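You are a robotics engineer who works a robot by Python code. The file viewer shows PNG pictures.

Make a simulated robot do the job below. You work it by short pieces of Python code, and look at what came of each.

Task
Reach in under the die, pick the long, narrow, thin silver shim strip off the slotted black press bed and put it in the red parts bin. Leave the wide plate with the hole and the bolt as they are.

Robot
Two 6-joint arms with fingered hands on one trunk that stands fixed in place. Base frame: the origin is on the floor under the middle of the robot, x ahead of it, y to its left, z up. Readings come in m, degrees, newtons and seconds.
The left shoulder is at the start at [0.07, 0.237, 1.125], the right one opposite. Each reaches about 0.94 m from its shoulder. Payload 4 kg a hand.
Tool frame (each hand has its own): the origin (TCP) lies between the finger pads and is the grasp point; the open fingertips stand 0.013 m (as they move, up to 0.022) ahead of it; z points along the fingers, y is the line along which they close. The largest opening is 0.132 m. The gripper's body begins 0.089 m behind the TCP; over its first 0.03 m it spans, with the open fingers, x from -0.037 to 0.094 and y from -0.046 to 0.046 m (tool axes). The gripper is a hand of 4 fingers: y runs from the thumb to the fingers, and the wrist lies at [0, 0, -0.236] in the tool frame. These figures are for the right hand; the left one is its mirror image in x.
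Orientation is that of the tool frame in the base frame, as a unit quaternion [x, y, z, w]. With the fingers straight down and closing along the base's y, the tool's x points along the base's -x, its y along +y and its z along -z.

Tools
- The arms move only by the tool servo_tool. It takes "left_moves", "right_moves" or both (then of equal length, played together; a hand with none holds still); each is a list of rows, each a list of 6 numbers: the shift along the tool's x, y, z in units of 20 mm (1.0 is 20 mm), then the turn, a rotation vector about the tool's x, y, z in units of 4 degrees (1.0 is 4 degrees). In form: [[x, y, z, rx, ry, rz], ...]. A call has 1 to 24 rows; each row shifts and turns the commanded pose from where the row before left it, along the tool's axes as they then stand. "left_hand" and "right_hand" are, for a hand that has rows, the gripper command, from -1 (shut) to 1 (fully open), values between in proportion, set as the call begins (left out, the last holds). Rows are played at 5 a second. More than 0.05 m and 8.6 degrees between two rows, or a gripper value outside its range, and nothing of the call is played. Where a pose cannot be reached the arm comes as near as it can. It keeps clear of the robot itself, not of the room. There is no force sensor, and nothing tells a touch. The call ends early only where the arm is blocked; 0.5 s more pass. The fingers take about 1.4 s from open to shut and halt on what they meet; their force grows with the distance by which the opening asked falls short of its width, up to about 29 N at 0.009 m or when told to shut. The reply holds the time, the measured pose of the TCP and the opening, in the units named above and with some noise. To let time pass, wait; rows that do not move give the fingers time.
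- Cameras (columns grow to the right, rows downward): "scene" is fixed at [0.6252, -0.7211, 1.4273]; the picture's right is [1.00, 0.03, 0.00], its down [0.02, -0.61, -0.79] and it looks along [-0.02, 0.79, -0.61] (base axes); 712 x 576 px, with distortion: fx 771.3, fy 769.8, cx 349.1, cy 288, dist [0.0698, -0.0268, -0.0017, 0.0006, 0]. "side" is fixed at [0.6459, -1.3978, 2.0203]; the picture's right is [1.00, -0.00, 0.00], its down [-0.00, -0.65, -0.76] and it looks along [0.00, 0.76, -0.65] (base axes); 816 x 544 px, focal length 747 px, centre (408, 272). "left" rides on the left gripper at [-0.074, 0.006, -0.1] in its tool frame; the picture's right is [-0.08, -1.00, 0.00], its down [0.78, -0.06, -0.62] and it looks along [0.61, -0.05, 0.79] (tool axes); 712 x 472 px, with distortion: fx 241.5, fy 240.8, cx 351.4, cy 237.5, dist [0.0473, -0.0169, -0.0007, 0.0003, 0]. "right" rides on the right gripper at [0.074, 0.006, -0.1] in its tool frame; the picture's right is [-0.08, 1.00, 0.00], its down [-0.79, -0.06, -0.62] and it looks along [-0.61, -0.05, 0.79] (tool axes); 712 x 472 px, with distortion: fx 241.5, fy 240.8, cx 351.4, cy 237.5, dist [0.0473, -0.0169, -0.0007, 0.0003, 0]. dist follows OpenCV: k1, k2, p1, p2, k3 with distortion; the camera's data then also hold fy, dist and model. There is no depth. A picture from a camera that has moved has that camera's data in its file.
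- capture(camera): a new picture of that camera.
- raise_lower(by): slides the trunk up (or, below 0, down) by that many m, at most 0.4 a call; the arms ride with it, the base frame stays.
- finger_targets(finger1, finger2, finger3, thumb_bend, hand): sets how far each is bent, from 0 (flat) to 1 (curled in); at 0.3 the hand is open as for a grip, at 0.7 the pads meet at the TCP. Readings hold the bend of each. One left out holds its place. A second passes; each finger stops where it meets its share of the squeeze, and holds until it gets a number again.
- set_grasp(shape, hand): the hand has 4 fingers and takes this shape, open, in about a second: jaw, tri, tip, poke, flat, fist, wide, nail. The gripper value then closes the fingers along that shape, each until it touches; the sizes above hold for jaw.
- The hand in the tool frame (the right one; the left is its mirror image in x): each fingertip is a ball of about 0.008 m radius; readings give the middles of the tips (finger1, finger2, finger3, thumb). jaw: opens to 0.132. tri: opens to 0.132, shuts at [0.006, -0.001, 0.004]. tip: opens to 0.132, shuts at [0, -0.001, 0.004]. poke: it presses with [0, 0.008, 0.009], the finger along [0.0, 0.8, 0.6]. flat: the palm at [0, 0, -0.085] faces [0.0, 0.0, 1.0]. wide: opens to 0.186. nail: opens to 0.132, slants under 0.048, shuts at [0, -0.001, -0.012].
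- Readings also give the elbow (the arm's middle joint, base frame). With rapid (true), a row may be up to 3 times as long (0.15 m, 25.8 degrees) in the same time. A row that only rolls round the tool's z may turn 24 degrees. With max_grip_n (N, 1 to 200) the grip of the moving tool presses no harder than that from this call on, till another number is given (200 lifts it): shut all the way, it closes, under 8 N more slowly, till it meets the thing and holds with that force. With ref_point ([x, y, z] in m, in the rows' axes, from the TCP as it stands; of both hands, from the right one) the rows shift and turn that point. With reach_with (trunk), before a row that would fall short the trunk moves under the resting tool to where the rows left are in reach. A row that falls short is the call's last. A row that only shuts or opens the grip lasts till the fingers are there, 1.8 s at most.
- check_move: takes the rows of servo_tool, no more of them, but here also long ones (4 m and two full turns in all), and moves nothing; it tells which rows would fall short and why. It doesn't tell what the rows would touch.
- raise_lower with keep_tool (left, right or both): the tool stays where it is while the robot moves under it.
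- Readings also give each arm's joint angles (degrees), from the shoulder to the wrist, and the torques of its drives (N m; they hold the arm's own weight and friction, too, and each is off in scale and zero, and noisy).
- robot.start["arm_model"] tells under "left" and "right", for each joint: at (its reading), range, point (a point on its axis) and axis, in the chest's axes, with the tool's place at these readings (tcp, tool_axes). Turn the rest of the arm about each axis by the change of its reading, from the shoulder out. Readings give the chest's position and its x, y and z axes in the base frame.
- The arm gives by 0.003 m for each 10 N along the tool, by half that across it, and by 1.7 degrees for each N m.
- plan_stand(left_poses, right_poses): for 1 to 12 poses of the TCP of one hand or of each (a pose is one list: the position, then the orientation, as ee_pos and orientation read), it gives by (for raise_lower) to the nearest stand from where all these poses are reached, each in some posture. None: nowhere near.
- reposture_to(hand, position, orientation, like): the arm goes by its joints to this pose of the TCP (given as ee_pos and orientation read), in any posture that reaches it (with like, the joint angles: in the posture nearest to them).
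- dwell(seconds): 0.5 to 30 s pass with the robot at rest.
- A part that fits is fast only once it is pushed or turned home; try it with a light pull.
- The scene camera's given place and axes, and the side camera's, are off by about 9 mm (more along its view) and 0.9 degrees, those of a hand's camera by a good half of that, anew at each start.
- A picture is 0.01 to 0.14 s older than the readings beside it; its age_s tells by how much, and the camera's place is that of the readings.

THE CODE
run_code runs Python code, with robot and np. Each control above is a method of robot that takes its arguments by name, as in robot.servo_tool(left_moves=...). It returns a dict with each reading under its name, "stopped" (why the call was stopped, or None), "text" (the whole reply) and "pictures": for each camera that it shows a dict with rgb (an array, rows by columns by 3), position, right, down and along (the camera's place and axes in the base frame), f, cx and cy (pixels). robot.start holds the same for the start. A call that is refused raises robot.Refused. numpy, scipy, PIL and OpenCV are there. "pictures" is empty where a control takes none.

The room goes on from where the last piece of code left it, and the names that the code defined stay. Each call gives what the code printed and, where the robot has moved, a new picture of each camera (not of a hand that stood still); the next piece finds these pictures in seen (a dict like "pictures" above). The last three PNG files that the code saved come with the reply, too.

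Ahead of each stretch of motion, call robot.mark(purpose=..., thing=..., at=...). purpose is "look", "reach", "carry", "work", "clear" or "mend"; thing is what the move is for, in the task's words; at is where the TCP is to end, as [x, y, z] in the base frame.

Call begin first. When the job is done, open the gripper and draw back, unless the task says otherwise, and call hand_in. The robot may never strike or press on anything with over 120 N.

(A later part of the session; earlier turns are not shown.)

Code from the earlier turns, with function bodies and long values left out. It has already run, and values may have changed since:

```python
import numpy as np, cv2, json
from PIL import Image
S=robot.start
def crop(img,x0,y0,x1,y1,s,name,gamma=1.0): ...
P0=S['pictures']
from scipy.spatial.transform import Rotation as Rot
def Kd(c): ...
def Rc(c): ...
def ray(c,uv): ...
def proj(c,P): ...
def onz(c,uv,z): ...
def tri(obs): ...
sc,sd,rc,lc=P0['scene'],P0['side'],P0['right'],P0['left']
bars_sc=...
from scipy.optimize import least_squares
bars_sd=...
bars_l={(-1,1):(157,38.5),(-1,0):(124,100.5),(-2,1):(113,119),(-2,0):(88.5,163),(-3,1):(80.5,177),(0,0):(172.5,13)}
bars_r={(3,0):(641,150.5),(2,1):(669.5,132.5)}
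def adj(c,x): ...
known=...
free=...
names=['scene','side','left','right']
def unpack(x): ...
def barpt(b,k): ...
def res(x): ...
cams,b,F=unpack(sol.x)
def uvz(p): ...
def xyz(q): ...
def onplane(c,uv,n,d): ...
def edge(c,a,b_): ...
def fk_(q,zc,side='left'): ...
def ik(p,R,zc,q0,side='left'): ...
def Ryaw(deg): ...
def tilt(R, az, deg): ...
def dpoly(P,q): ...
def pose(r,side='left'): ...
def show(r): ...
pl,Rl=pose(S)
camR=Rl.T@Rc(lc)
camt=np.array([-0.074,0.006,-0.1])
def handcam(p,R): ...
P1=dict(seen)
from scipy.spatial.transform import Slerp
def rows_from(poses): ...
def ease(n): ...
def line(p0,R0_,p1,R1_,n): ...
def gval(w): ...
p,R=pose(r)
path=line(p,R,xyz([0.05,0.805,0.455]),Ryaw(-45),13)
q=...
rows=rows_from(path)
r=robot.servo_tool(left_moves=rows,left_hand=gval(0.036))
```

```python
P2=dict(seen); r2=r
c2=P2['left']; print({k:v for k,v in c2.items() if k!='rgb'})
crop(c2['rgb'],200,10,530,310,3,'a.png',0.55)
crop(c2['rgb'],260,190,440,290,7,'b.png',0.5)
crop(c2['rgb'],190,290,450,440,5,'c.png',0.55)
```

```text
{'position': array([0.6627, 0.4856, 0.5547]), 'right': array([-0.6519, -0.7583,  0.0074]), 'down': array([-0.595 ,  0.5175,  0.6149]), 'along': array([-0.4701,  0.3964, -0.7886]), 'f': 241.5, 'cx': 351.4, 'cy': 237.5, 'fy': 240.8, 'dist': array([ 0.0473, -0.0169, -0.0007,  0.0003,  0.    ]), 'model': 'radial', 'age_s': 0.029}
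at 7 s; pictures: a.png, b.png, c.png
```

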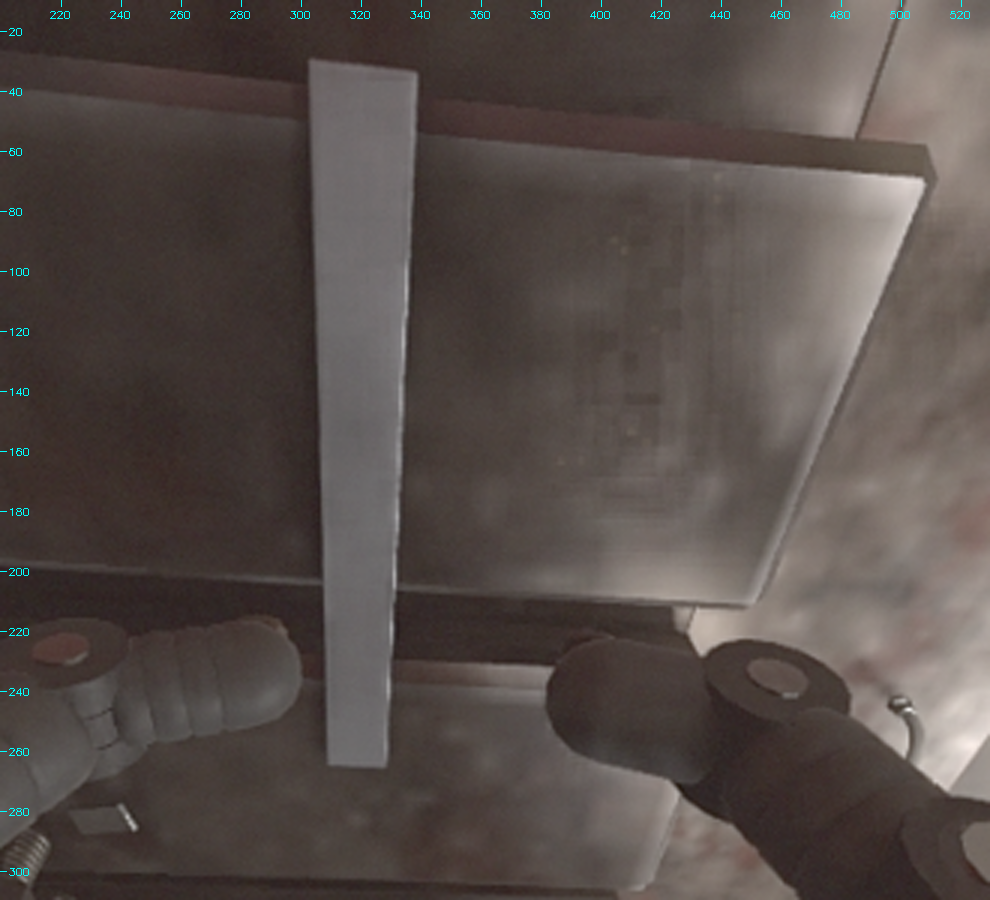

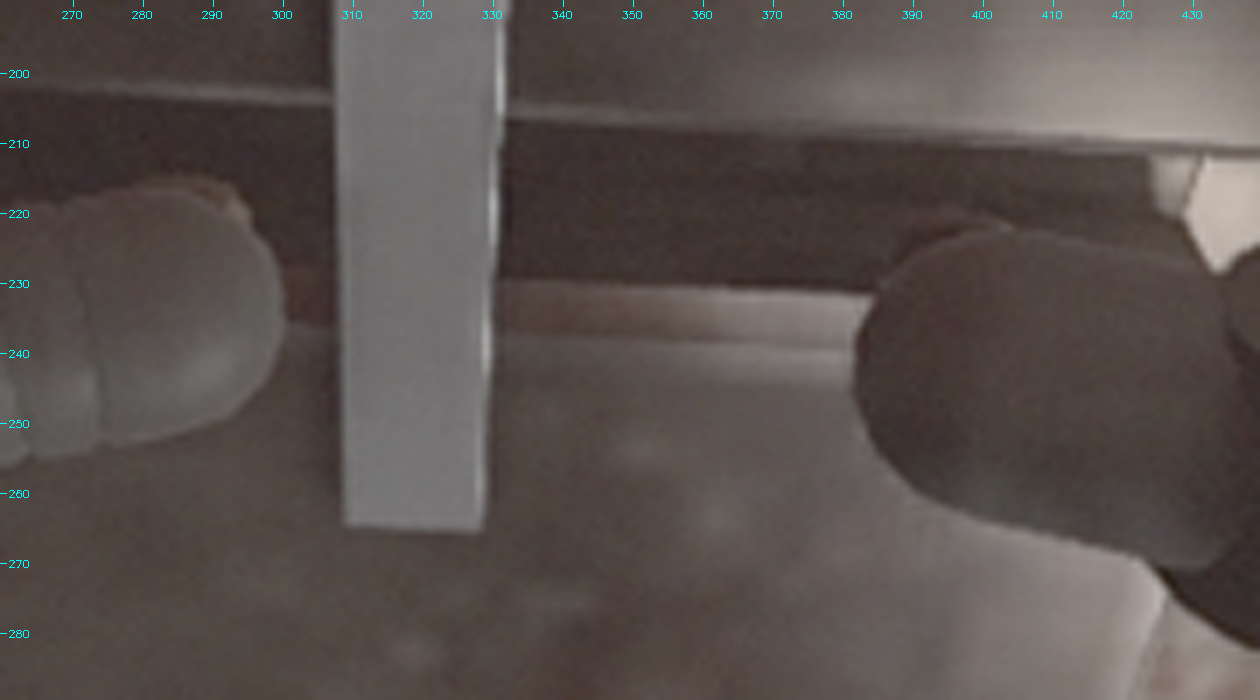

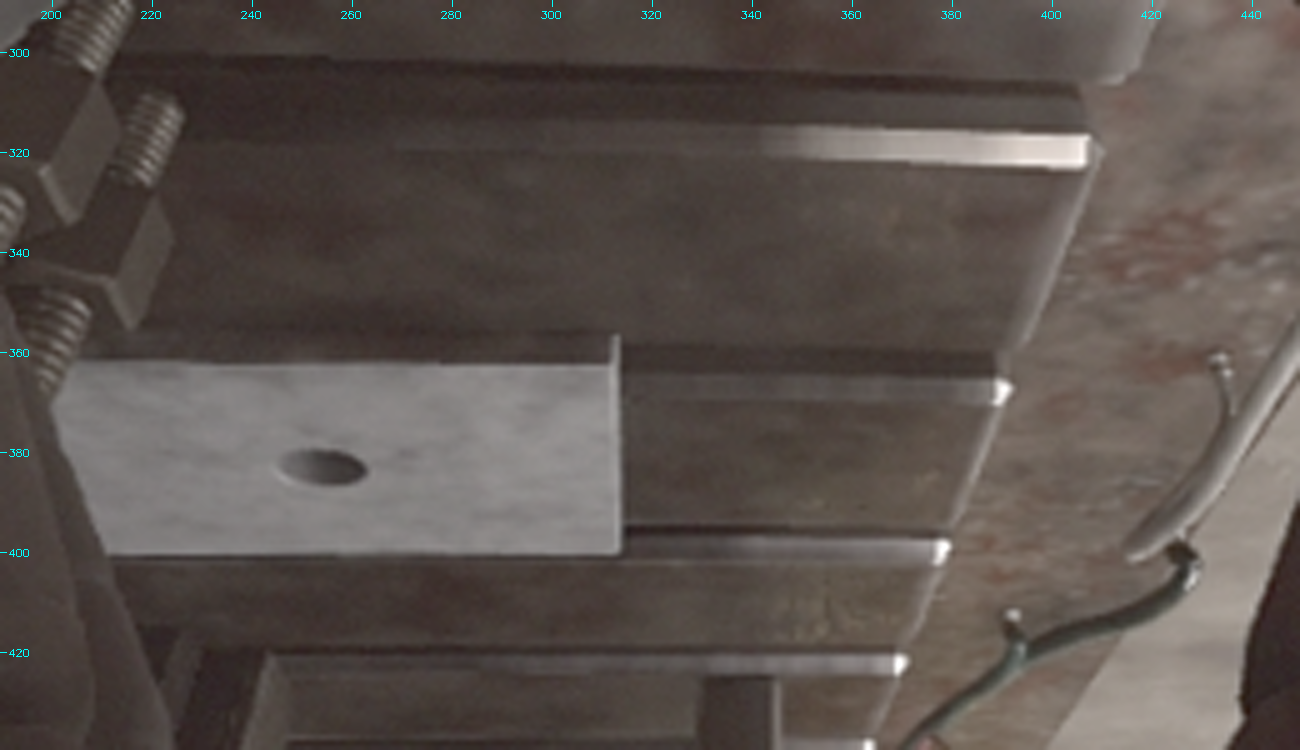

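```python
PICS={'scene':('scene',P0['scene']),'side':('side',P0['side']),'left':('left',P0['left']),'right':('right',P0['right']),'l1':('left',P1['left']),'l2':('left',P2['left'])}
def tipw(r,i): p,R=pose(r); return p+R@np.array(r['left_fingertips'][i])
known2=known+[('l2',tipw(r2,1),(283.5,234)),('l2',tipw(r2,3),(401,242.5))]
free2={k:dict(v) for k,v in free.items() if k not in('binTFL',)}
free2['shimFL']['l2']=(328.7,265.5); free2['shimBL']['l2']=(308.7,264.5)
free2['hole']['l2']=(254,383); free2['plateL']['l2']=(314,400); free2['plateR']['l2']=(313,361)
free2['wire']['l2']=(433.5,362.5)
free2['wire2']={'scene':(194,402.5),'side':(296.5,328.5),'left':(302,114),'l1':(279.5,150.5),'l2':(499.5,243.5)}
free2['chip']={'scene':(340.3,278),'l2':(242.5,282)}
bars2={'scene':bars_sc,'side':bars_sd,'left':bars_l,'right':bars_r,'l2':{(1,1):(509,64),(1,0):(452,209),(-1,1):(408,320),(-2,1):(390.5,367.5),(-3,1):(378,399.5),(-4,1):(370,422)}}
def runBA(PICS,known2,free2,bars2,xinit=None):
    fk2=list(free2)
    def unp(x):
        off={n:x[6*i:6*i+6] for i,n in enumerate(names)}
        return {k:adj(c,off[n]) for k,(n,c) in PICS.items()},x[24:30],x[30:].reshape(-1,3),off
    def res2(x):
        cs,b,F,_=unp(x); r=[]
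        for i,n in enumerate(names):
            s=1 if i<2 else 0.55
            r+=list(x[6*i:6*i+3]/(s*np.array([.005,.005,.009])))+list(x[6*i+3:6*i+6]/(s*np.radians(.55)))
        for n,D in bars2.items():
            r+=list(((proj(cs[n],[barpt(b,k) for k in D])-np.array(list(D.values())))/1.2).ravel())
        for n,p,uv in known2: r+=list((proj(cs[n],p)[0]-uv)/(1.0 if n in('scene','side') else 2.0))
        for k,p in zip(fk2,F):
            for n,uv in free2[k].items(): r+=list((proj(cs[n],p)[0]-uv)/0.8)
        return np.array(r)
    x0=np.r_[np.zeros(24),b,np.array([tri([(PICS[n][1],uv) for n,uv in free2[k].items()])[0] for k in fk2]).ravel()]
    s=least_squares(res2,x0,loss='soft_l1',x_scale=0.01)
    cs,bb,F,off=unp(s.x); sg=np.sqrt(np.diag(np.linalg.inv(s.jac.T@s.jac)))
    print('cost',s.cost,'bars',uvz(bb[:3]),np.degrees(bb[3]),bb[4:]); print(s.x[:24].reshape(4,6))
    for i,(k,p) in enumerate(zip(fk2,F)): print(k,uvz(p),sg[30+3*i:33+3*i],{n:(proj(cs[n],p)[0]-uv).round(1).tolist() for n,uv in free2[k].items()})
    for n,p,uv in known2: print(n,(proj(cs[n],p)[0]-uv).round(1),end='; ')
    return cs,bb,dict(zip(fk2,F)),off
cs,b2,F2,off=runBA(PICS,known2,free2,bars2)
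print()
for z in (0.34,0.345,0.35):
    C=np.array([uvz(onz(cs['l2'],uv,z)) for uv in [(308.7,264.5),(328.7,265.5),(338.7,33),(302.5,29)]]); print(z,C[:,:2].round(4).tolist(),C.mean(0))
```

```text
cost 26.907582752059245 bars [-0.1523  0.693   0.3441] -45.106693159837775 [0.1522 0.1126]
[[-0.0005 -0.0002 -0.0085  0.0074  0.0001  0.0051]
 [-0.0052  0.0016  0.0038  0.0033 -0.0032  0.0058]
 [ 0.0045  0.0046  0.0088  0.0004  0.0131  0.0059]
 [ 0.0003  0.0016  0.0054 -0.0016 -0.0007  0.0055]]
binBR [0.34   0.7154 0.3551] [0.0022 0.0064 0.0067] {'scene': [0.2, 0.2], 'side': [-0.1, 0.2], 'right': [0.3, 0.0]}
labBR [0.3213 0.7094 0.3855] [0.002  0.0064 0.0063] {'scene': [0.1, 0.3], 'side': [0.1, 0.1], 'right': [0.2, 0.0]}
labTR [0.3227 0.7079 0.411 ] [0.002  0.0061 0.0059] {'scene': [0.1, -0.0], 'side': [-0.1, 0.3], 'right': [0.1, -0.0]}
binTFR [0.3338 0.7163 0.4706] [0.0021 0.0059 0.0051] {'scene': [-0.3, -0.8], 'side': [-0.5, -0.7], 'right': [-0.7, 0.1]}
binTBR [0.3133 0.9276 0.4868] [0.0071 0.0358 0.0293] {'scene': [0.0, 0.2], 'side': [-0.1, -0.4]}
plateL [-0.4547  0.8338  0.3591] [0.0026 0.0043 0.0029] {'scene': [-0.1, -0.0], 'side': [0.1, -0.0], 'l2': [0.0, -0.0]}
plateR [-0.2959  0.8335  0.3566] [0.0028 0.0041 0.0031] {'scene': [-0.3, -0.7], 'side': [0.7, -0.1], 'l2': [0.2, -0.3]}
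hole [-0.38    0.9412  0.3571] [0.0025 0.0054 0.0032] {'scene': [0.1, -0.2], 'side': [-0.0, 0.1], 'l2': [0.0, -0.0]}
shimFL [-0.0795  0.8131  0.3516] [0.0021 0.0028 0.0034] {'scene': [-0.1, -0.4], 'side': [-0.3, -0.3], 'l2': [0.0, -0.3]}
shimBL [-0.0805  0.8359  0.3504] [0.0021 0.0033 0.0037] {'scene': [-0.1, -0.2], 'side': [-0.2, -0.3], 'l2': [0.0, -0.2]}
hex [0.4741 0.4715 0.9153] [0.0021 0.0335 0.0244] {'scene': [0.1, 0.0], 'side': [-0.1, -0.1]}
wire [-0.6159  0.4919  0.2036] [0.0034 0.0046 0.004 ] {'scene': [0.1, -0.4], 'side': [-0.2, 0.2], 'l2': [0.1, -0.3]}
stripR [0.7483 0.5907 0.9746] [0.0042 0.0091 0.0071] {'scene': [-0.0, -0.1], 'side': [0.0, 0.3]}
upcorner [0.3092 0.6178 1.1238] [0.0014 0.0136 0.0054] {'scene': [0.0, 0.0], 'side': [-0.1, -0.0]}
wire2 [-0.1504  0.5012  0.2031] [0.0019 0.0018 0.0032] {'scene': [0.6, 0.4], 'side': [0.3, -0.2], 'left': [0.2, 1.0], 'l1': [-0.2, -0.1], 'l2': [0.0, 0.2]}
chip [-0.1321  0.9234  0.3356] [0.0027 0.0079 0.0066] {'scene': [0.1, 1.1], 'l2': [-0.1, 0.4]}
scene [0.1 0.1]; side [ 0.  -0.3]; scene [-0.3 -0.5]; side [-0.2  0.2]; scene [-0.5  2.1]; side [0.2 1.4]; side [-0.2 -0.2]; scene [0.4 0.5]; scene [0.6 0.4]; l2 [-1.9  2.5]; l2 [ 0.5 -0.1]; 
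0.34 [[-0.0911, 0.8374], [-0.0914, 0.8135], [0.1224, 0.8111], [0.1224, 0.8346]] [0.0156 0.8241 0.34  ]
0.345 [[-0.0862, 0.8367], [-0.0865, 0.8133], [0.1223, 0.811], [0.1223, 0.8339]] [0.018  0.8237 0.345 ]
0.35 [[-0.0812, 0.836], [-0.0816, 0.8131], [0.1221, 0.8109], [0.1221, 0.8332]] [0.0204 0.8233 0.35  ]
at 7 s; pictures: none, as the robot has not moved
```

```python
print('bar1 edges',uvz(onz(cs['l2'],(345,206),0.349)),uvz(onz(cs['l2'],(350,54),0.349)))
Rg=Ryaw(-45.7)
p,R=pose(r)
rows=rows_from(line(p,R,xyz([0.021,0.8245,0.449]),Rg,3))
r=robot.servo_tool(left_moves=rows); show(r)
r=robot.raise_lower(by=-0.085); show(r)
```

```text
bar1 edges [-0.0018  0.7993  0.349 ] [0.1125 0.8031 0.349 ]
stopped None t 8.2 pos [0.5981 0.5675 0.4493] uvz [0.0216 0.8242 0.4493] width 0.0366 bend [0.02, 0.64, 0.02, 0.46]
axes [[-0.699, 0.715, -0.001], [0.715, 0.699, 0.003], [0.003, 0.001, -1.0]] q [38.6, 33.4, 0.0, 50.7, 25.5, -93.9, 23.9] chest [-0.0004, 0.0001, 0.9044]
tips [[-0.023, 0.1009, -0.0101], [0.001, 0.0256, -0.0109], [0.0232, 0.1007, -0.0091], [-0.0003, -0.0281, -0.0121]] tau [19.2, 11.25, -0.08, 6.95, 0.1, 0.15, -0.21]
stopped None t 9.7 pos [0.5988 0.5669 0.3647] uvz [0.0226 0.8243 0.3647] width 0.0366 bend [0.02, 0.64, 0.02, 0.46]
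axes [[-0.699, 0.715, 0.002], [0.715, 0.699, 0.004], [0.002, 0.004, -1.0]] q [38.6, 33.4, 0.0, 50.8, 25.4, -93.9, 23.9] chest [-0.0005, 0.0004, 0.8197]
tips [[-0.023, 0.1009, -0.0101], [0.001, 0.0256, -0.0109], [0.0232, 0.1007, -0.0091], [-0.0003, -0.0281, -0.0121]] tau [18.52, 10.67, -0.11, 6.52, 0.18, 0.22, -0.19]
at 10 s; pictures: scene, right, left, side
```

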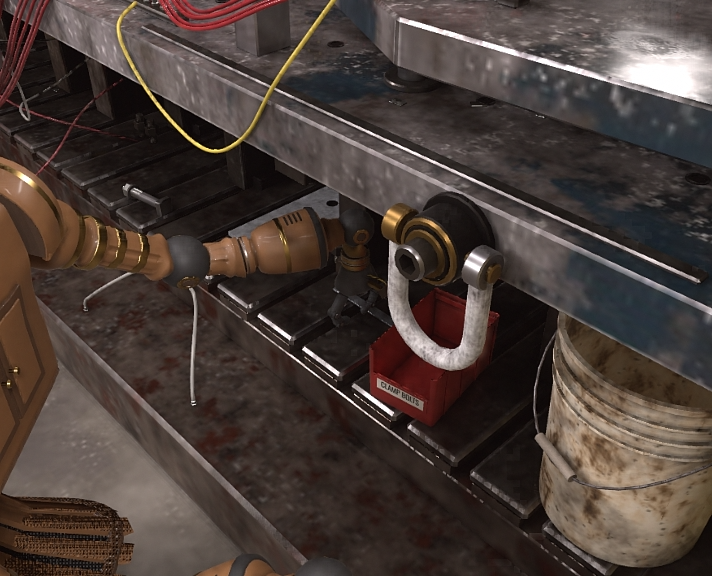

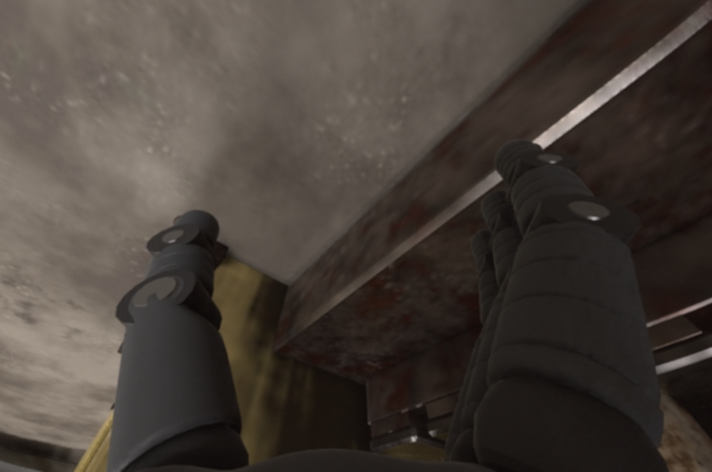

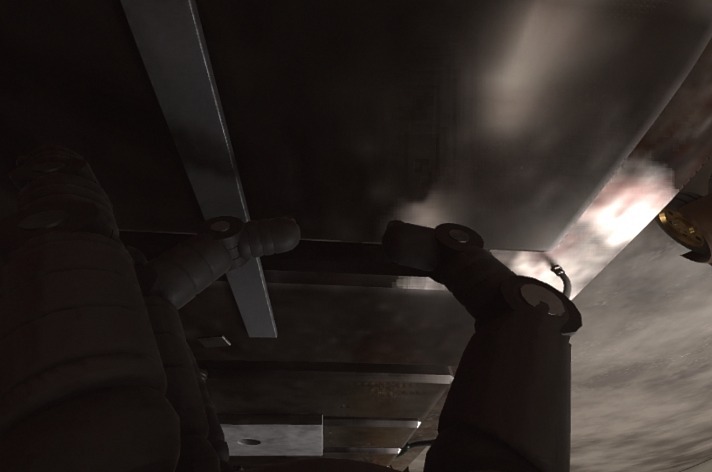

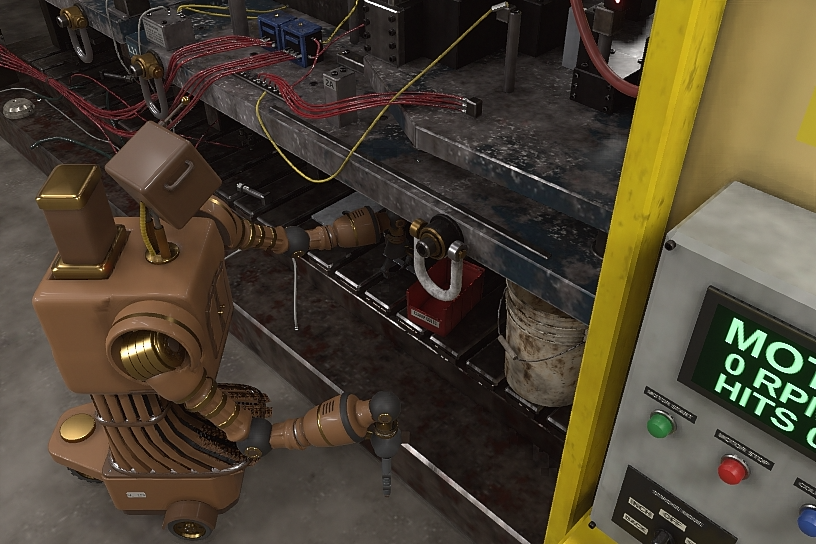

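```python
P3=dict(seen); r3=r
c3=P3['left']
crop(c3['rgb'],80,0,460,360,3,'a.png',0.5)
crop(P3['scene']['rgb'],290,230,430,380,7,'b.png',0.55)
crop(c3['rgb'],180,300,470,472,4,'c.png',0.5)
```

```text
at 10 s; pictures: a.png, b.png, c.png
```

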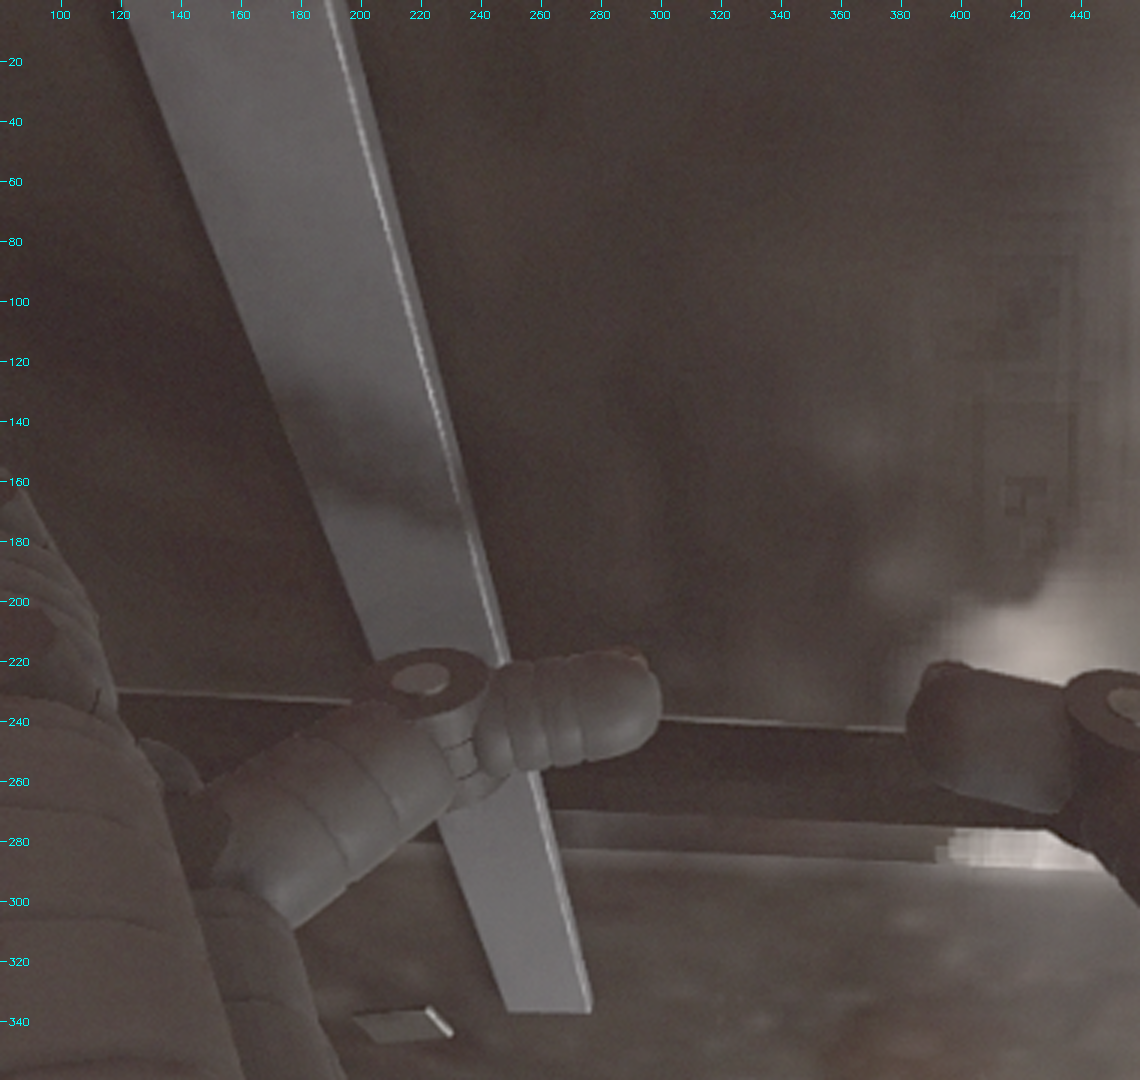

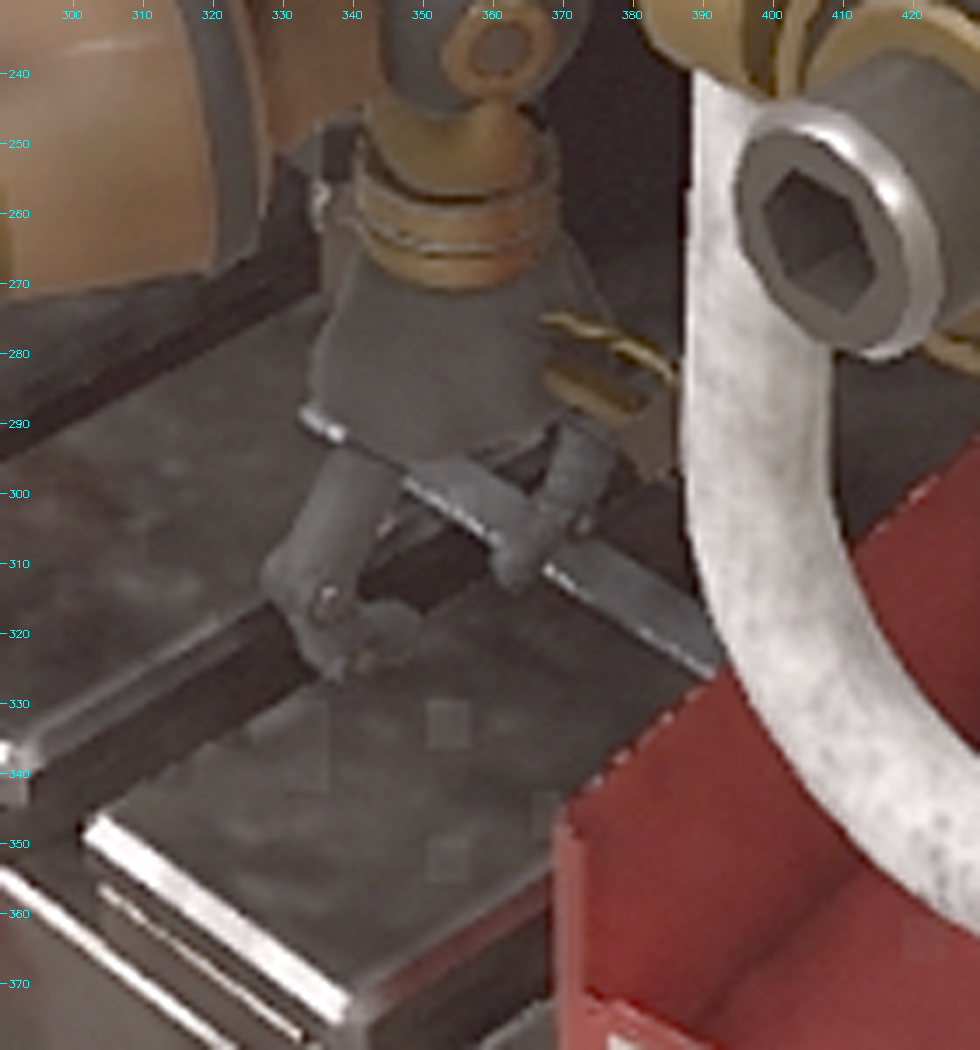

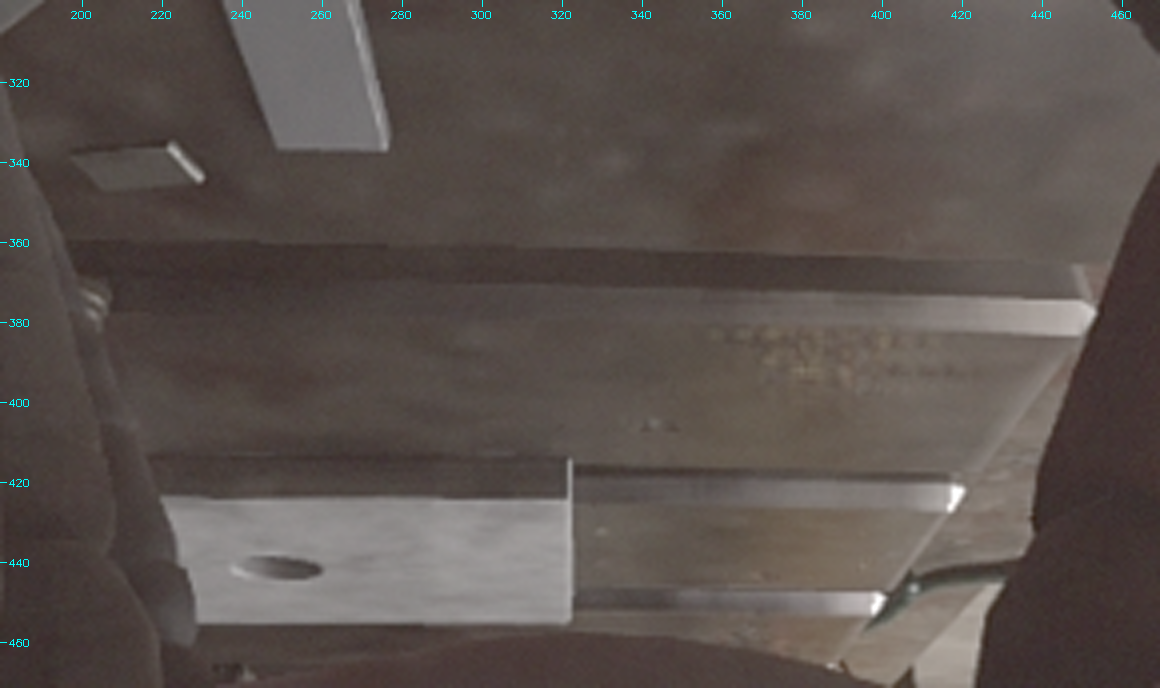

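```python
rr=robot.capture(camera='left'); c3b=rr['pictures']['left']; print(c3b['position'],c3['position'],c3b['age_s'],c3['age_s'])
print('diff',np.abs(cv2.GaussianBlur(c3b['rgb'],(5,5),0).astype(int)-cv2.GaussianBlur(c3['rgb'],(5,5),0)).mean())
crop(c3b['rgb'],80,0,460,360,3,'a.png',0.5)
PICS['l3']=('left',c3b)
free2['hole']['l3']=(249,441.3); free2['plateL']['l3']=(322.3,455.3); free2['plateR']['l3']=(322,424)
free2['wire2']['l3']=(557,269)
free2['chipA']={'l2':(240,277.5),'l3':(222.3,335.7)}; free2['chipB']={'l2':(245,286),'l3':(230,344.5)}; free2['chipC']={'l2':(226,287.5),'l3':(205.5,347)}
free2.pop('chip',None)
bars2['l3']={(-1,1):(451,379),(-2,1):(419,423.5),(-3,1):(399,450)}
cs,b2,F2,off=runBA(PICS,known2,free2,bars2); print()
for z in (0.348,0.351,0.354):
    far=np.array([uvz(onz(cs['l3'],uv,z)) for uv in [(122,1),(171,130),(204,217),(248.7,336.7)]])
    near=np.array([uvz(onz(cs['l3'],uv,z)) for uv in [(189.5,1),(224,130),(245.5,217),(275.3,336.7)]])
    print(z,far[:,:2].round(4).tolist(),near[:,:2].round(4).tolist())
    a=np.polyfit(far[:,0],far[:,1],1);c=np.polyfit(near[:,0],near[:,1],1); print('  ang',np.degrees(a[0]),np.degrees(c[0]),'w',np.polyval(a-c,0.02),'v',np.polyval((a+c)/2,0.02))
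    print('  bar edge',uvz(onz(cs['l3'],(340,241),z-0.003)),uvz(onz(cs['l2'],(345,206),z-0.003)))
```

```text
[0.6556 0.5181 0.4661] [0.6556 0.5181 0.4661] 0.019 0.019
diff 1.2389892004697518
cost 34.61939934968748 bars [-0.1521  0.6934  0.3449] -45.08975566353228 [0.1523 0.1125]
[[-0.0011  0.0004 -0.0088  0.0083  0.0007  0.0042]
 [-0.0062  0.0024  0.0031  0.0039 -0.0026  0.0053]
 [ 0.0052  0.0043  0.009   0.0002  0.011   0.0038]
 [ 0.0004  0.0018  0.0051 -0.0018 -0.0006  0.0064]]
binBR [0.3401 0.7162 0.3556] [0.0022 0.0063 0.0067] {'scene': [0.2, 0.2], 'side': [-0.1, 0.2], 'right': [0.3, 0.0]}
labBR [0.3214 0.7101 0.3861] [0.002  0.0063 0.0063] {'scene': [0.1, 0.3], 'side': [0.1, 0.1], 'right': [0.2, 0.0]}
labTR [0.3228 0.7085 0.4116] [0.002  0.0061 0.0059] {'scene': [0.1, -0.0], 'side': [-0.1, 0.2], 'right': [0.1, -0.0]}
binTFR [0.334  0.7168 0.4713] [0.002  0.0059 0.0051] {'scene': [-0.3, -0.8], 'side': [-0.5, -0.7], 'right': [-0.7, 0.1]}
binTBR [0.3135 0.9281 0.4878] [0.0071 0.0358 0.0293] {'scene': [0.0, 0.2], 'side': [-0.1, -0.4]}
plateL [-0.453   0.8338  0.3609] [0.0025 0.0034 0.0024] {'scene': [0.1, -0.0], 'side': [0.2, -0.0], 'l2': [-0.3, 0.7], 'l3': [0.4, -0.4]}
plateR [-0.2925  0.8334  0.3605] [0.0026 0.0035 0.0028] {'scene': [0.2, -1.0], 'side': [1.0, -0.3], 'l2': [-0.3, 1.2], 'l3': [0.9, -1.2]}
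hole [-0.3766  0.9401  0.3601] [0.0023 0.004  0.0023] {'scene': [0.2, -0.1], 'side': [0.1, 0.2], 'l2': [-0.3, 0.8], 'l3': [0.3, -0.4]}
shimFL [-0.078   0.8128  0.3531] [0.002  0.0027 0.0033] {'scene': [-0.0, -0.2], 'side': [-0.3, -0.2], 'l2': [0.0, -0.2]}
shimBL [-0.0787  0.8354  0.3522] [0.0021 0.0032 0.0036] {'scene': [0.0, -0.0], 'side': [-0.1, -0.2], 'l2': [0.0, -0.1]}
hex [0.473  0.4728 0.9144] [0.0021 0.0334 0.0244] {'scene': [0.1, 0.0], 'side': [-0.1, -0.1]}
wire [-0.6155  0.4925  0.2036] [0.0034 0.0044 0.0039] {'scene': [0.1, -0.2], 'side': [-0.1, 0.3], 'l2': [0.0, -0.0]}
stripR [0.7483 0.5909 0.9749] [0.0042 0.0091 0.0071] {'scene': [-0.0, -0.1], 'side': [0.0, 0.3]}
upcorner [0.3087 0.6181 1.1241] [0.0014 0.0136 0.0055] {'scene': [0.1, 0.0], 'side': [-0.1, -0.0]}
wire2 [-0.1506  0.5018  0.2039] [0.0019 0.0017 0.0029] {'scene': [0.3, 0.3], 'side': [0.2, -0.3], 'left': [0.3, 0.9], 'l1': [-0.5, -0.1], 'l2': [0.3, 0.9], 'l3': [-0.0, -1.1]}
chipA [-0.1017  0.914   0.3548] [0.002  0.0043 0.0031] {'l2': [-0.1, -0.0], 'l3': [0.0, 0.0]}
chipB [-0.1177  0.912   0.3536] [0.0022 0.0046 0.0031] {'l2': [-0.3, -0.1], 'l3': [0.2, 0.1]}
chipC [-0.122   0.9335  0.3536] [0.002  0.0051 0.0032] {'l2': [0.7, 0.2], 'l3': [-0.4, -0.2]}
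scene [0.1 0.2]; side [ 0.  -0.1]; scene [-0.3 -0.6]; side [-0.2  0.3]; scene [-0.6  2.2]; side [0.2 1.5]; side [-0.2 -0.2]; scene [0.3 0.7]; scene [0.5 0.6]; l2 [-3.1  2.9]; l2 [-0.5  0.6]; 
0.348 [[0.0942, 0.8999], [0.0539, 0.8993], [0.0089, 0.8992], [-0.1146, 0.8981]] [[0.0957, 0.8776], [0.0557, 0.8768], [0.0105, 0.8769], [-0.1137, 0.8755]]
  ang 0.48346785849251545 0.540570965426622 w 0.02244545855448007 v 0.887991650104692
  bar edge [-0.0057  0.824   0.345 ] [-0.004  0.799  0.345]
0.351 [[0.0941, 0.8979], [0.0548, 0.8974], [0.011, 0.8973], [-0.1093, 0.8961]] [[0.0955, 0.8762], [0.0566, 0.8754], [0.0125, 0.8755], [-0.1084, 0.8741]]
  ang 0.4834678584925111 0.5405709654266356 w 0.02185479857823854 v 0.8862910550659814
  bar edge [-0.0033  0.824   0.348 ] [-0.0022  0.7991  0.348 ]
0.354 [[0.0939, 0.8959], [0.0557, 0.8954], [0.0131, 0.8953], [-0.1039, 0.8942]] [[0.0953, 0.8748], [0.0575, 0.874], [0.0146, 0.8741], [-0.1031, 0.8728]]
  ang 0.4834678584925686 0.5405709654264763 w 0.02126413860199487 v 0.8845904600272706
  bar edge [-0.0009  0.824   0.351 ] [-0.0004  0.7992  0.351 ]
at 10 s; pictures: a.png
```

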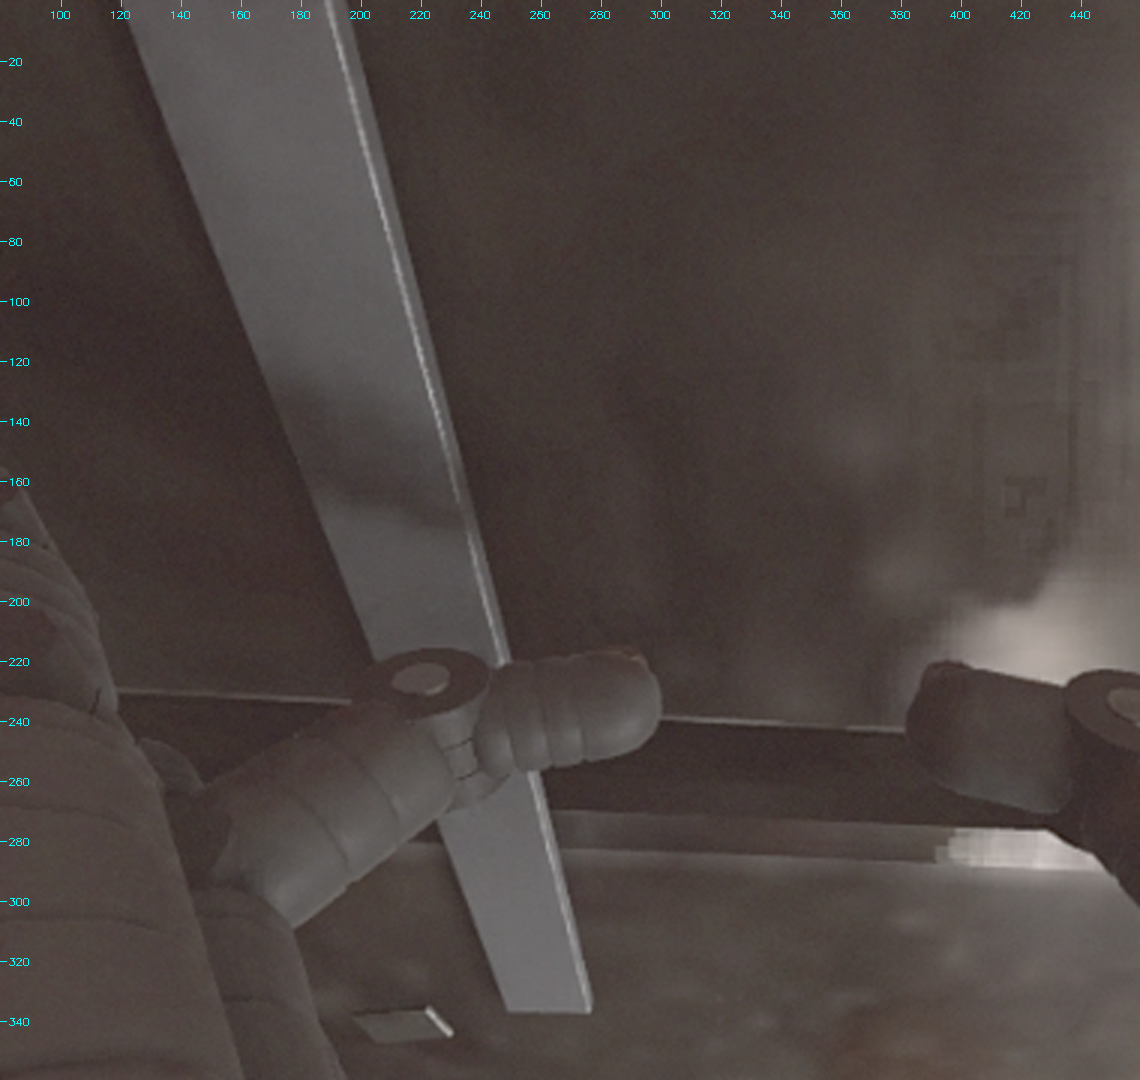

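```python
Rg=Ryaw(-44.5)
for zc in (0.82,0.75,0.72,0.70,0.68):
  for nm,p,R in [('now',pose(r)[0],Rg),('A',xyz([0.004,0.8865,0.345]),Rg),('Aup',xyz([0.004,0.8865,0.42]),Rg),('mid',xyz([0.08,0.85,0.51]),Ryaw(-70)),
       ('binhi',xyz([0.247,0.822,0.51]),tilt(Ryaw(-126),54,12)),('bin',xyz([0.247,0.822,0.385]),tilt(Ryaw(-126),54,12))]:
        q,e=ik(p,R,zc,[40,20,0,50,0,-80,0]); print(zc,nm,q.round(0),round(e,4),uvz(fk_(q,zc)[2][3]))
im=(255*(P2['left']['rgb']/255.)**0.4).astype(np.uint8).copy()
for u in (-0.03,0.035):
    for v in (0.886,0.95,1.0):
        x,y=proj(cs['l2'],xyz([u,v,0.35]))[0]; cv2.circle(im,(int(x),int(y)),3,(0,255,0),1)
Image.fromarray(cv2.resize(im,None,fx=1.6,fy=1.6)).save('a.png')
im=(255*(P0['scene']['rgb']/255.)**0.45).astype(np.uint8).copy()
for u in (-0.03,0.035):
    for v in (0.886,0.95,1.0):
        x,y=proj(cs['scene'],xyz([u,v,0.35]))[0]; cv2.circle(im,(int(x),int(y)),2,(0,255,0),1)
crop(im,300,190,520,400,5,'b.png')
print('ledge',uvz(onz(cs['side'],(350,401),0.2)))
```

```text
0.82 now [ 39.  33.   0.  50.  25. -94.  25.] 0.0 [-0.1061  0.5064  0.6075]
0.82 A [ 61.  33.   0.  10.  16. -73.  12.] 0.0127 [-0.0573  0.5499  0.6993]
0.82 Aup [ 62.  34.   0.  20.  15. -86.  14.] 0.0 [-0.0643  0.5546  0.7094]
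0.82 mid [  57.   30.    0.   47.   16. -107.   -1.] 0.0 [-0.0484  0.5395  0.6777]
0.82 binhi [ 62.  12.   0.  43.  -3. -96. -47.] 0.0 [0.0589 0.4981 0.6828]
0.82 bin [ 63.  11.   0.  19.  -4. -74. -45.] 0.0 [0.0663 0.4963 0.6891]
0.75 now [  40.   36.    0.   58.   27. -103.   27.] 0.0 [-0.1166  0.5151  0.5495]
0.75 A [ 63.  34.   0.  17.  15. -84.  13.] 0.0 [-0.0615  0.5559  0.6448]
0.75 Aup [ 60.  36.   0.  34.  17. -99.  16.] 0.0 [-0.0784  0.5544  0.633 ]
0.75 mid [  63.   30.    0.   49.   15. -114.   -1.] 0.0 [-0.0422  0.5492  0.636 ]
0.75 binhi [  67.   12.    0.   45.   -4. -104.  -48.] 0.0 [0.0652 0.506  0.6403]
0.75 bin [ 60.  12.   0.  37.  -3. -89. -46.] 0.0 [0.0572 0.4934 0.6017]
0.72 now [  42.   37.    0.   61.   28. -107.   28.] 0.0 [-0.1179  0.5202  0.5273]
0.72 A [ 60.  35.   0.  27.  17. -92.  15.] 0.0 [-0.0723  0.5527  0.6003]
0.72 Aup [  61.   37.    0.   37.   17. -103.   16.] 0.0 [-0.0794  0.557   0.6105]
0.72 mid [  67.   30.    0.   45.   13. -115.   -3.] 0.0055 [-0.0346  0.5543  0.6287]
0.72 binhi [  69.   12.    0.   45.   -4. -106.  -48.] 0.0 [0.0686 0.5094 0.6261]
0.72 bin [ 61.  12.   0.  41.  -3. -93. -46.] 0.0 [0.0576 0.4956 0.5764]
0.7 now [  43.   37.    0.   62.   28. -109.   28.] 0.0 [-0.1178  0.5239  0.5133]
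0.7 A [ 60.  35.   0.  31.  17. -95.  16.] 0.0 [-0.0759  0.553   0.5798]
0.7 Aup [  63.   37.    0.   38.   16. -105.   16.] 0.0 [-0.079   0.559   0.5972]
0.7 mid [  72.   30.    0.   41.   10. -115.   -4.] 0.0105 [-0.0269  0.5578  0.6317]
0.7 binhi [  71.   12.    0.   45.   -5. -107.  -49.] 0.0 [0.071  0.5114 0.6179]
0.7 bin [ 62.  12.   0.  42.  -3. -96. -47.] 0.0 [0.0586 0.4976 0.5613]
0.68 now [  44.   38.    0.   63.   28. -112.   28.] 0.0 [-0.117   0.5278  0.4998]
0.68 A [ 60.  36.   0.  34.  17. -98.  16.] 0.0 [-0.0781  0.5541  0.5622]
0.68 Aup [  64.   37.    0.   39.   16. -107.   16.] 0.0 [-0.0779  0.5612  0.585 ]
0.68 mid [  76.   29.    0.   36.    7. -115.   -5.] 0.0138 [-0.0202  0.5601  0.637 ]
0.68 binhi [  74.   12.    0.   44.   -5. -109.  -49.] 0.0 [0.0734 0.5132 0.6108]
0.68 bin [ 63.  12.   0.  44.  -3. -98. -47.] 0.0 [0.0599 0.4997 0.5475]
ledge [0.2217 0.4165 0.2   ]
at 10 s; pictures: a.png, b.png
```

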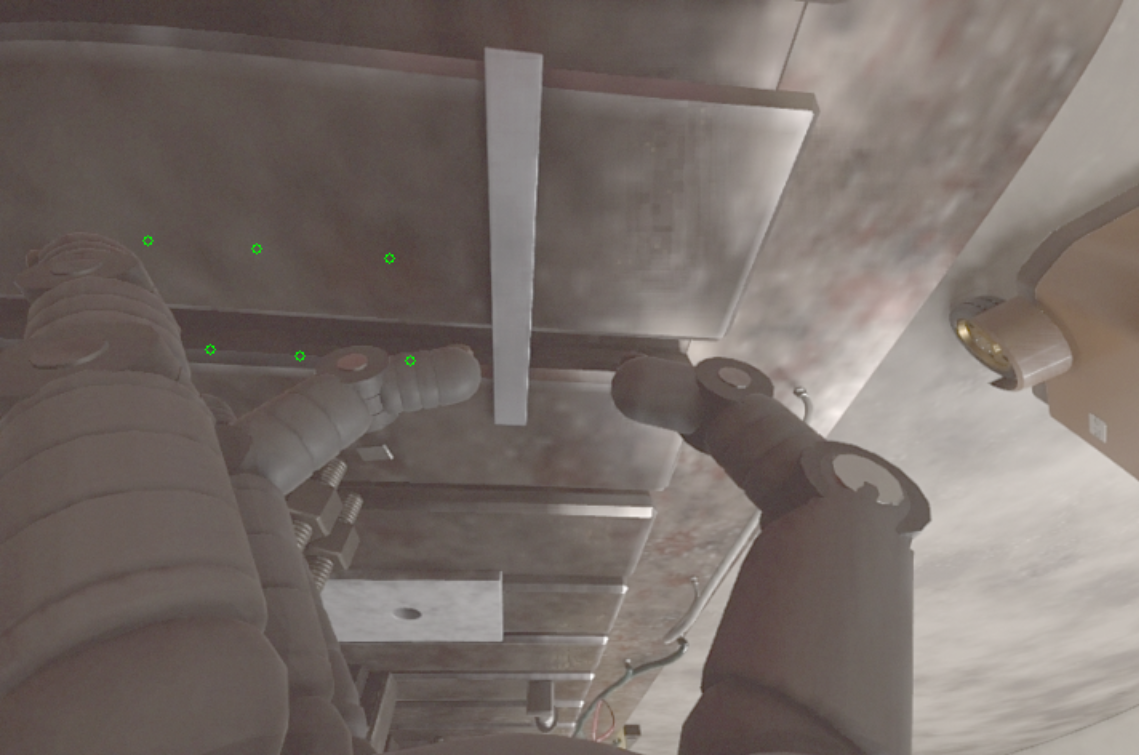

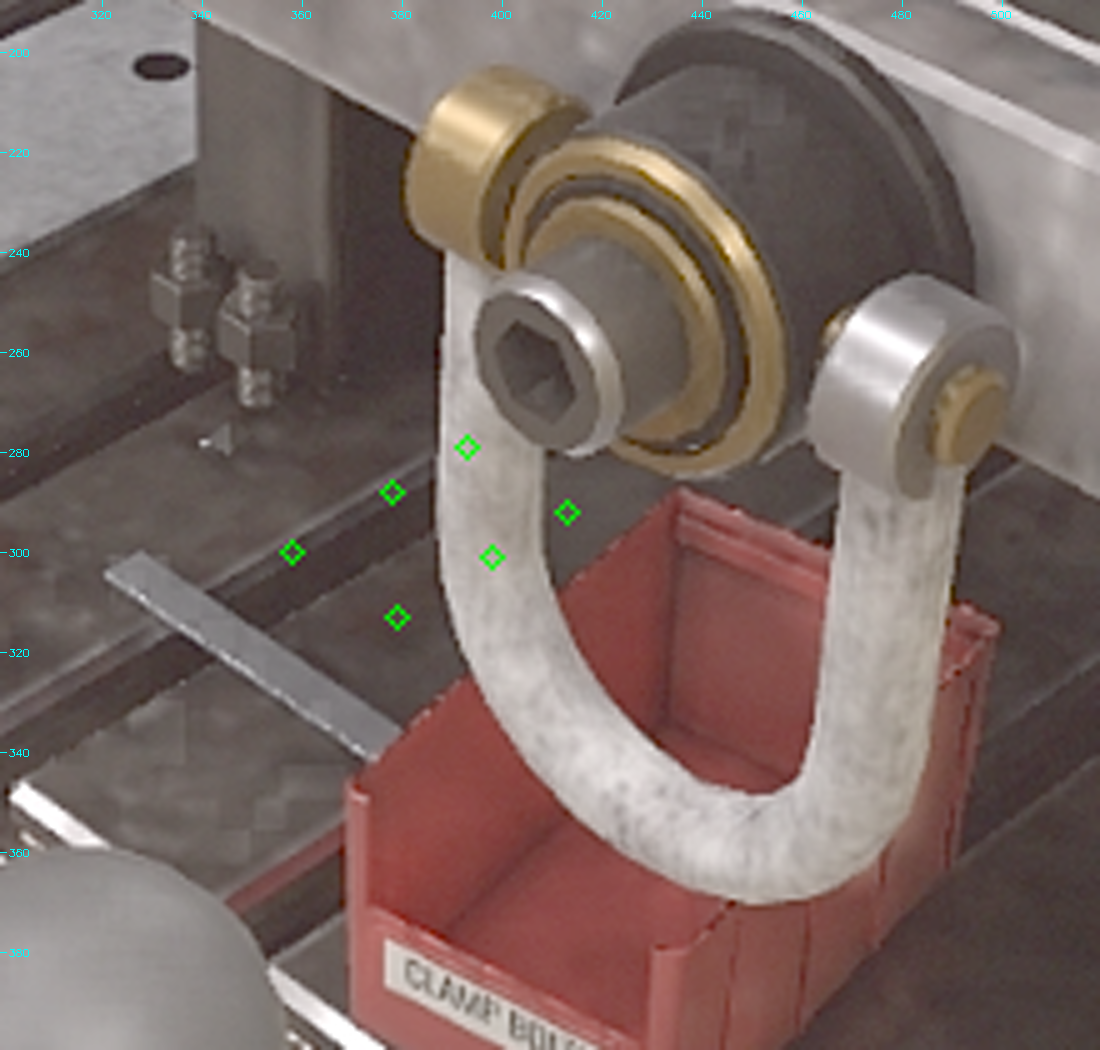

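```python
robot.mark(purpose='reach',thing='shim strip',at=xyz([0.004,0.8865,0.346]).tolist())
r=robot.raise_lower(by=-0.085,keep_tool='left'); show(r)
p,R=pose(r)
assert p[2]>0.358
rows=rows_from(line(p,R,xyz([0.004,0.8865,0.361]),Rg,4))
r=robot.servo_tool(left_moves=rows); show(r)
```

```text
stopped None t 11.7 pos [0.5988 0.5671 0.3649] uvz [0.0224 0.8244 0.3649] width 0.0366 bend [0.02, 0.64, 0.02, 0.46]
axes [[-0.699, 0.715, 0.002], [0.715, 0.699, 0.004], [0.002, 0.004, -1.0]] q [40.6, 36.6, 0.0, 60.6, 27.8, -105.4, 26.6] chest [0.0009, -0.0005, 0.7341]
tips [[-0.023, 0.1009, -0.0101], [0.001, 0.0256, -0.0109], [0.0232, 0.1007, -0.0091], [-0.0003, -0.0281, -0.0121]] tau [19.17, 10.96, -0.15, 6.35, 0.12, 0.22, -0.23]
stopped None t 13.0 pos [0.6269 0.6233 0.3608] uvz [0.0025 0.884  0.3608] width 0.0366 bend [0.02, 0.64, 0.02, 0.46]
axes [[-0.711, 0.703, -0.002], [0.703, 0.711, -0.004], [-0.002, -0.004, -1.0]] q [58.8, 35.1, 0.0, 29.2, 17.4, -92.9, 15.2] chest [0.001, -0.0004, 0.7341]
tips [[-0.023, 0.1009, -0.0101], [0.001, 0.0256, -0.0109], [0.0232, 0.1007, -0.0091], [-0.0003, -0.0281, -0.0121]] tau [21.36, 8.13, -0.12, 7.19, 0.27, 0.04, -0.16]
at 13 s; pictures: scene, right, left, side
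```

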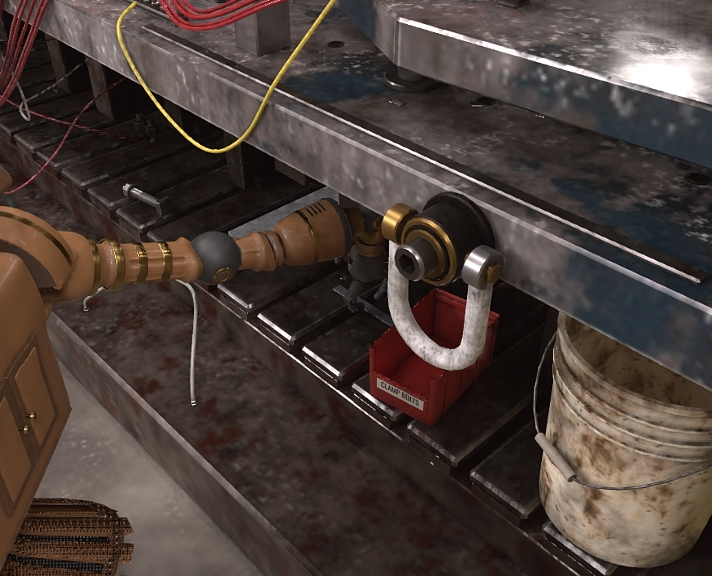

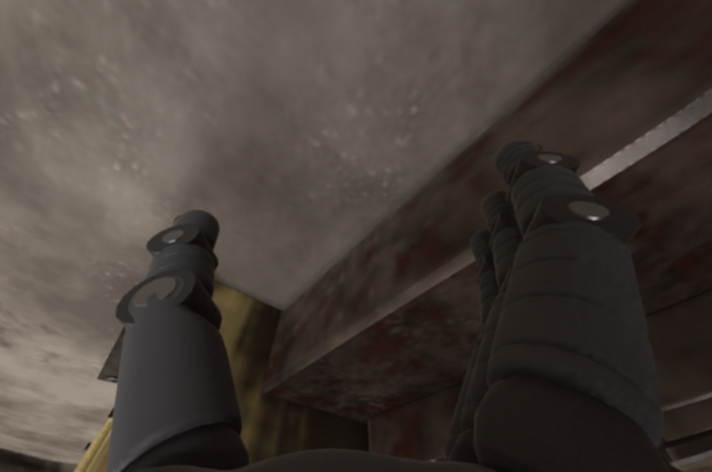

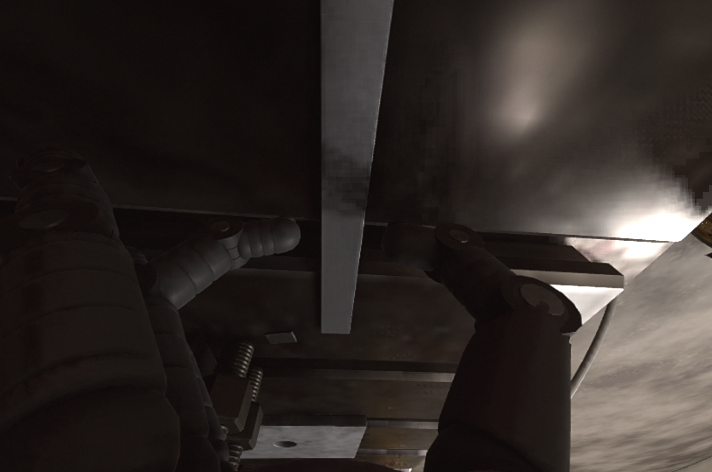

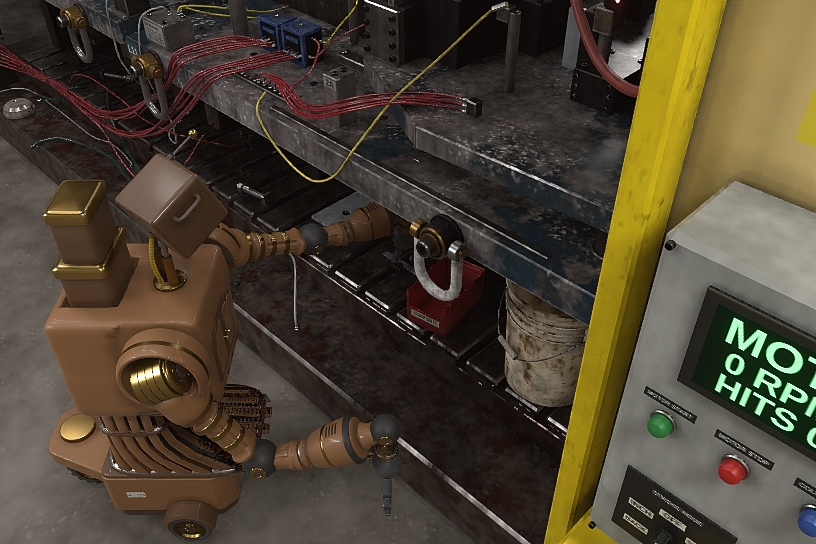

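```python
P4=dict(seen); r4=r; c4=P4['left']
crop(c4['rgb'],250,170,450,360,5,'a.png',0.45)
crop(c4['rgb'],290,0,420,120,6,'b.png',0.6)
crop(c4['rgb'],220,310,460,472,5,'c.png',0.5)
```

```text
at 13 s; pictures: a.png, b.png, c.png
```

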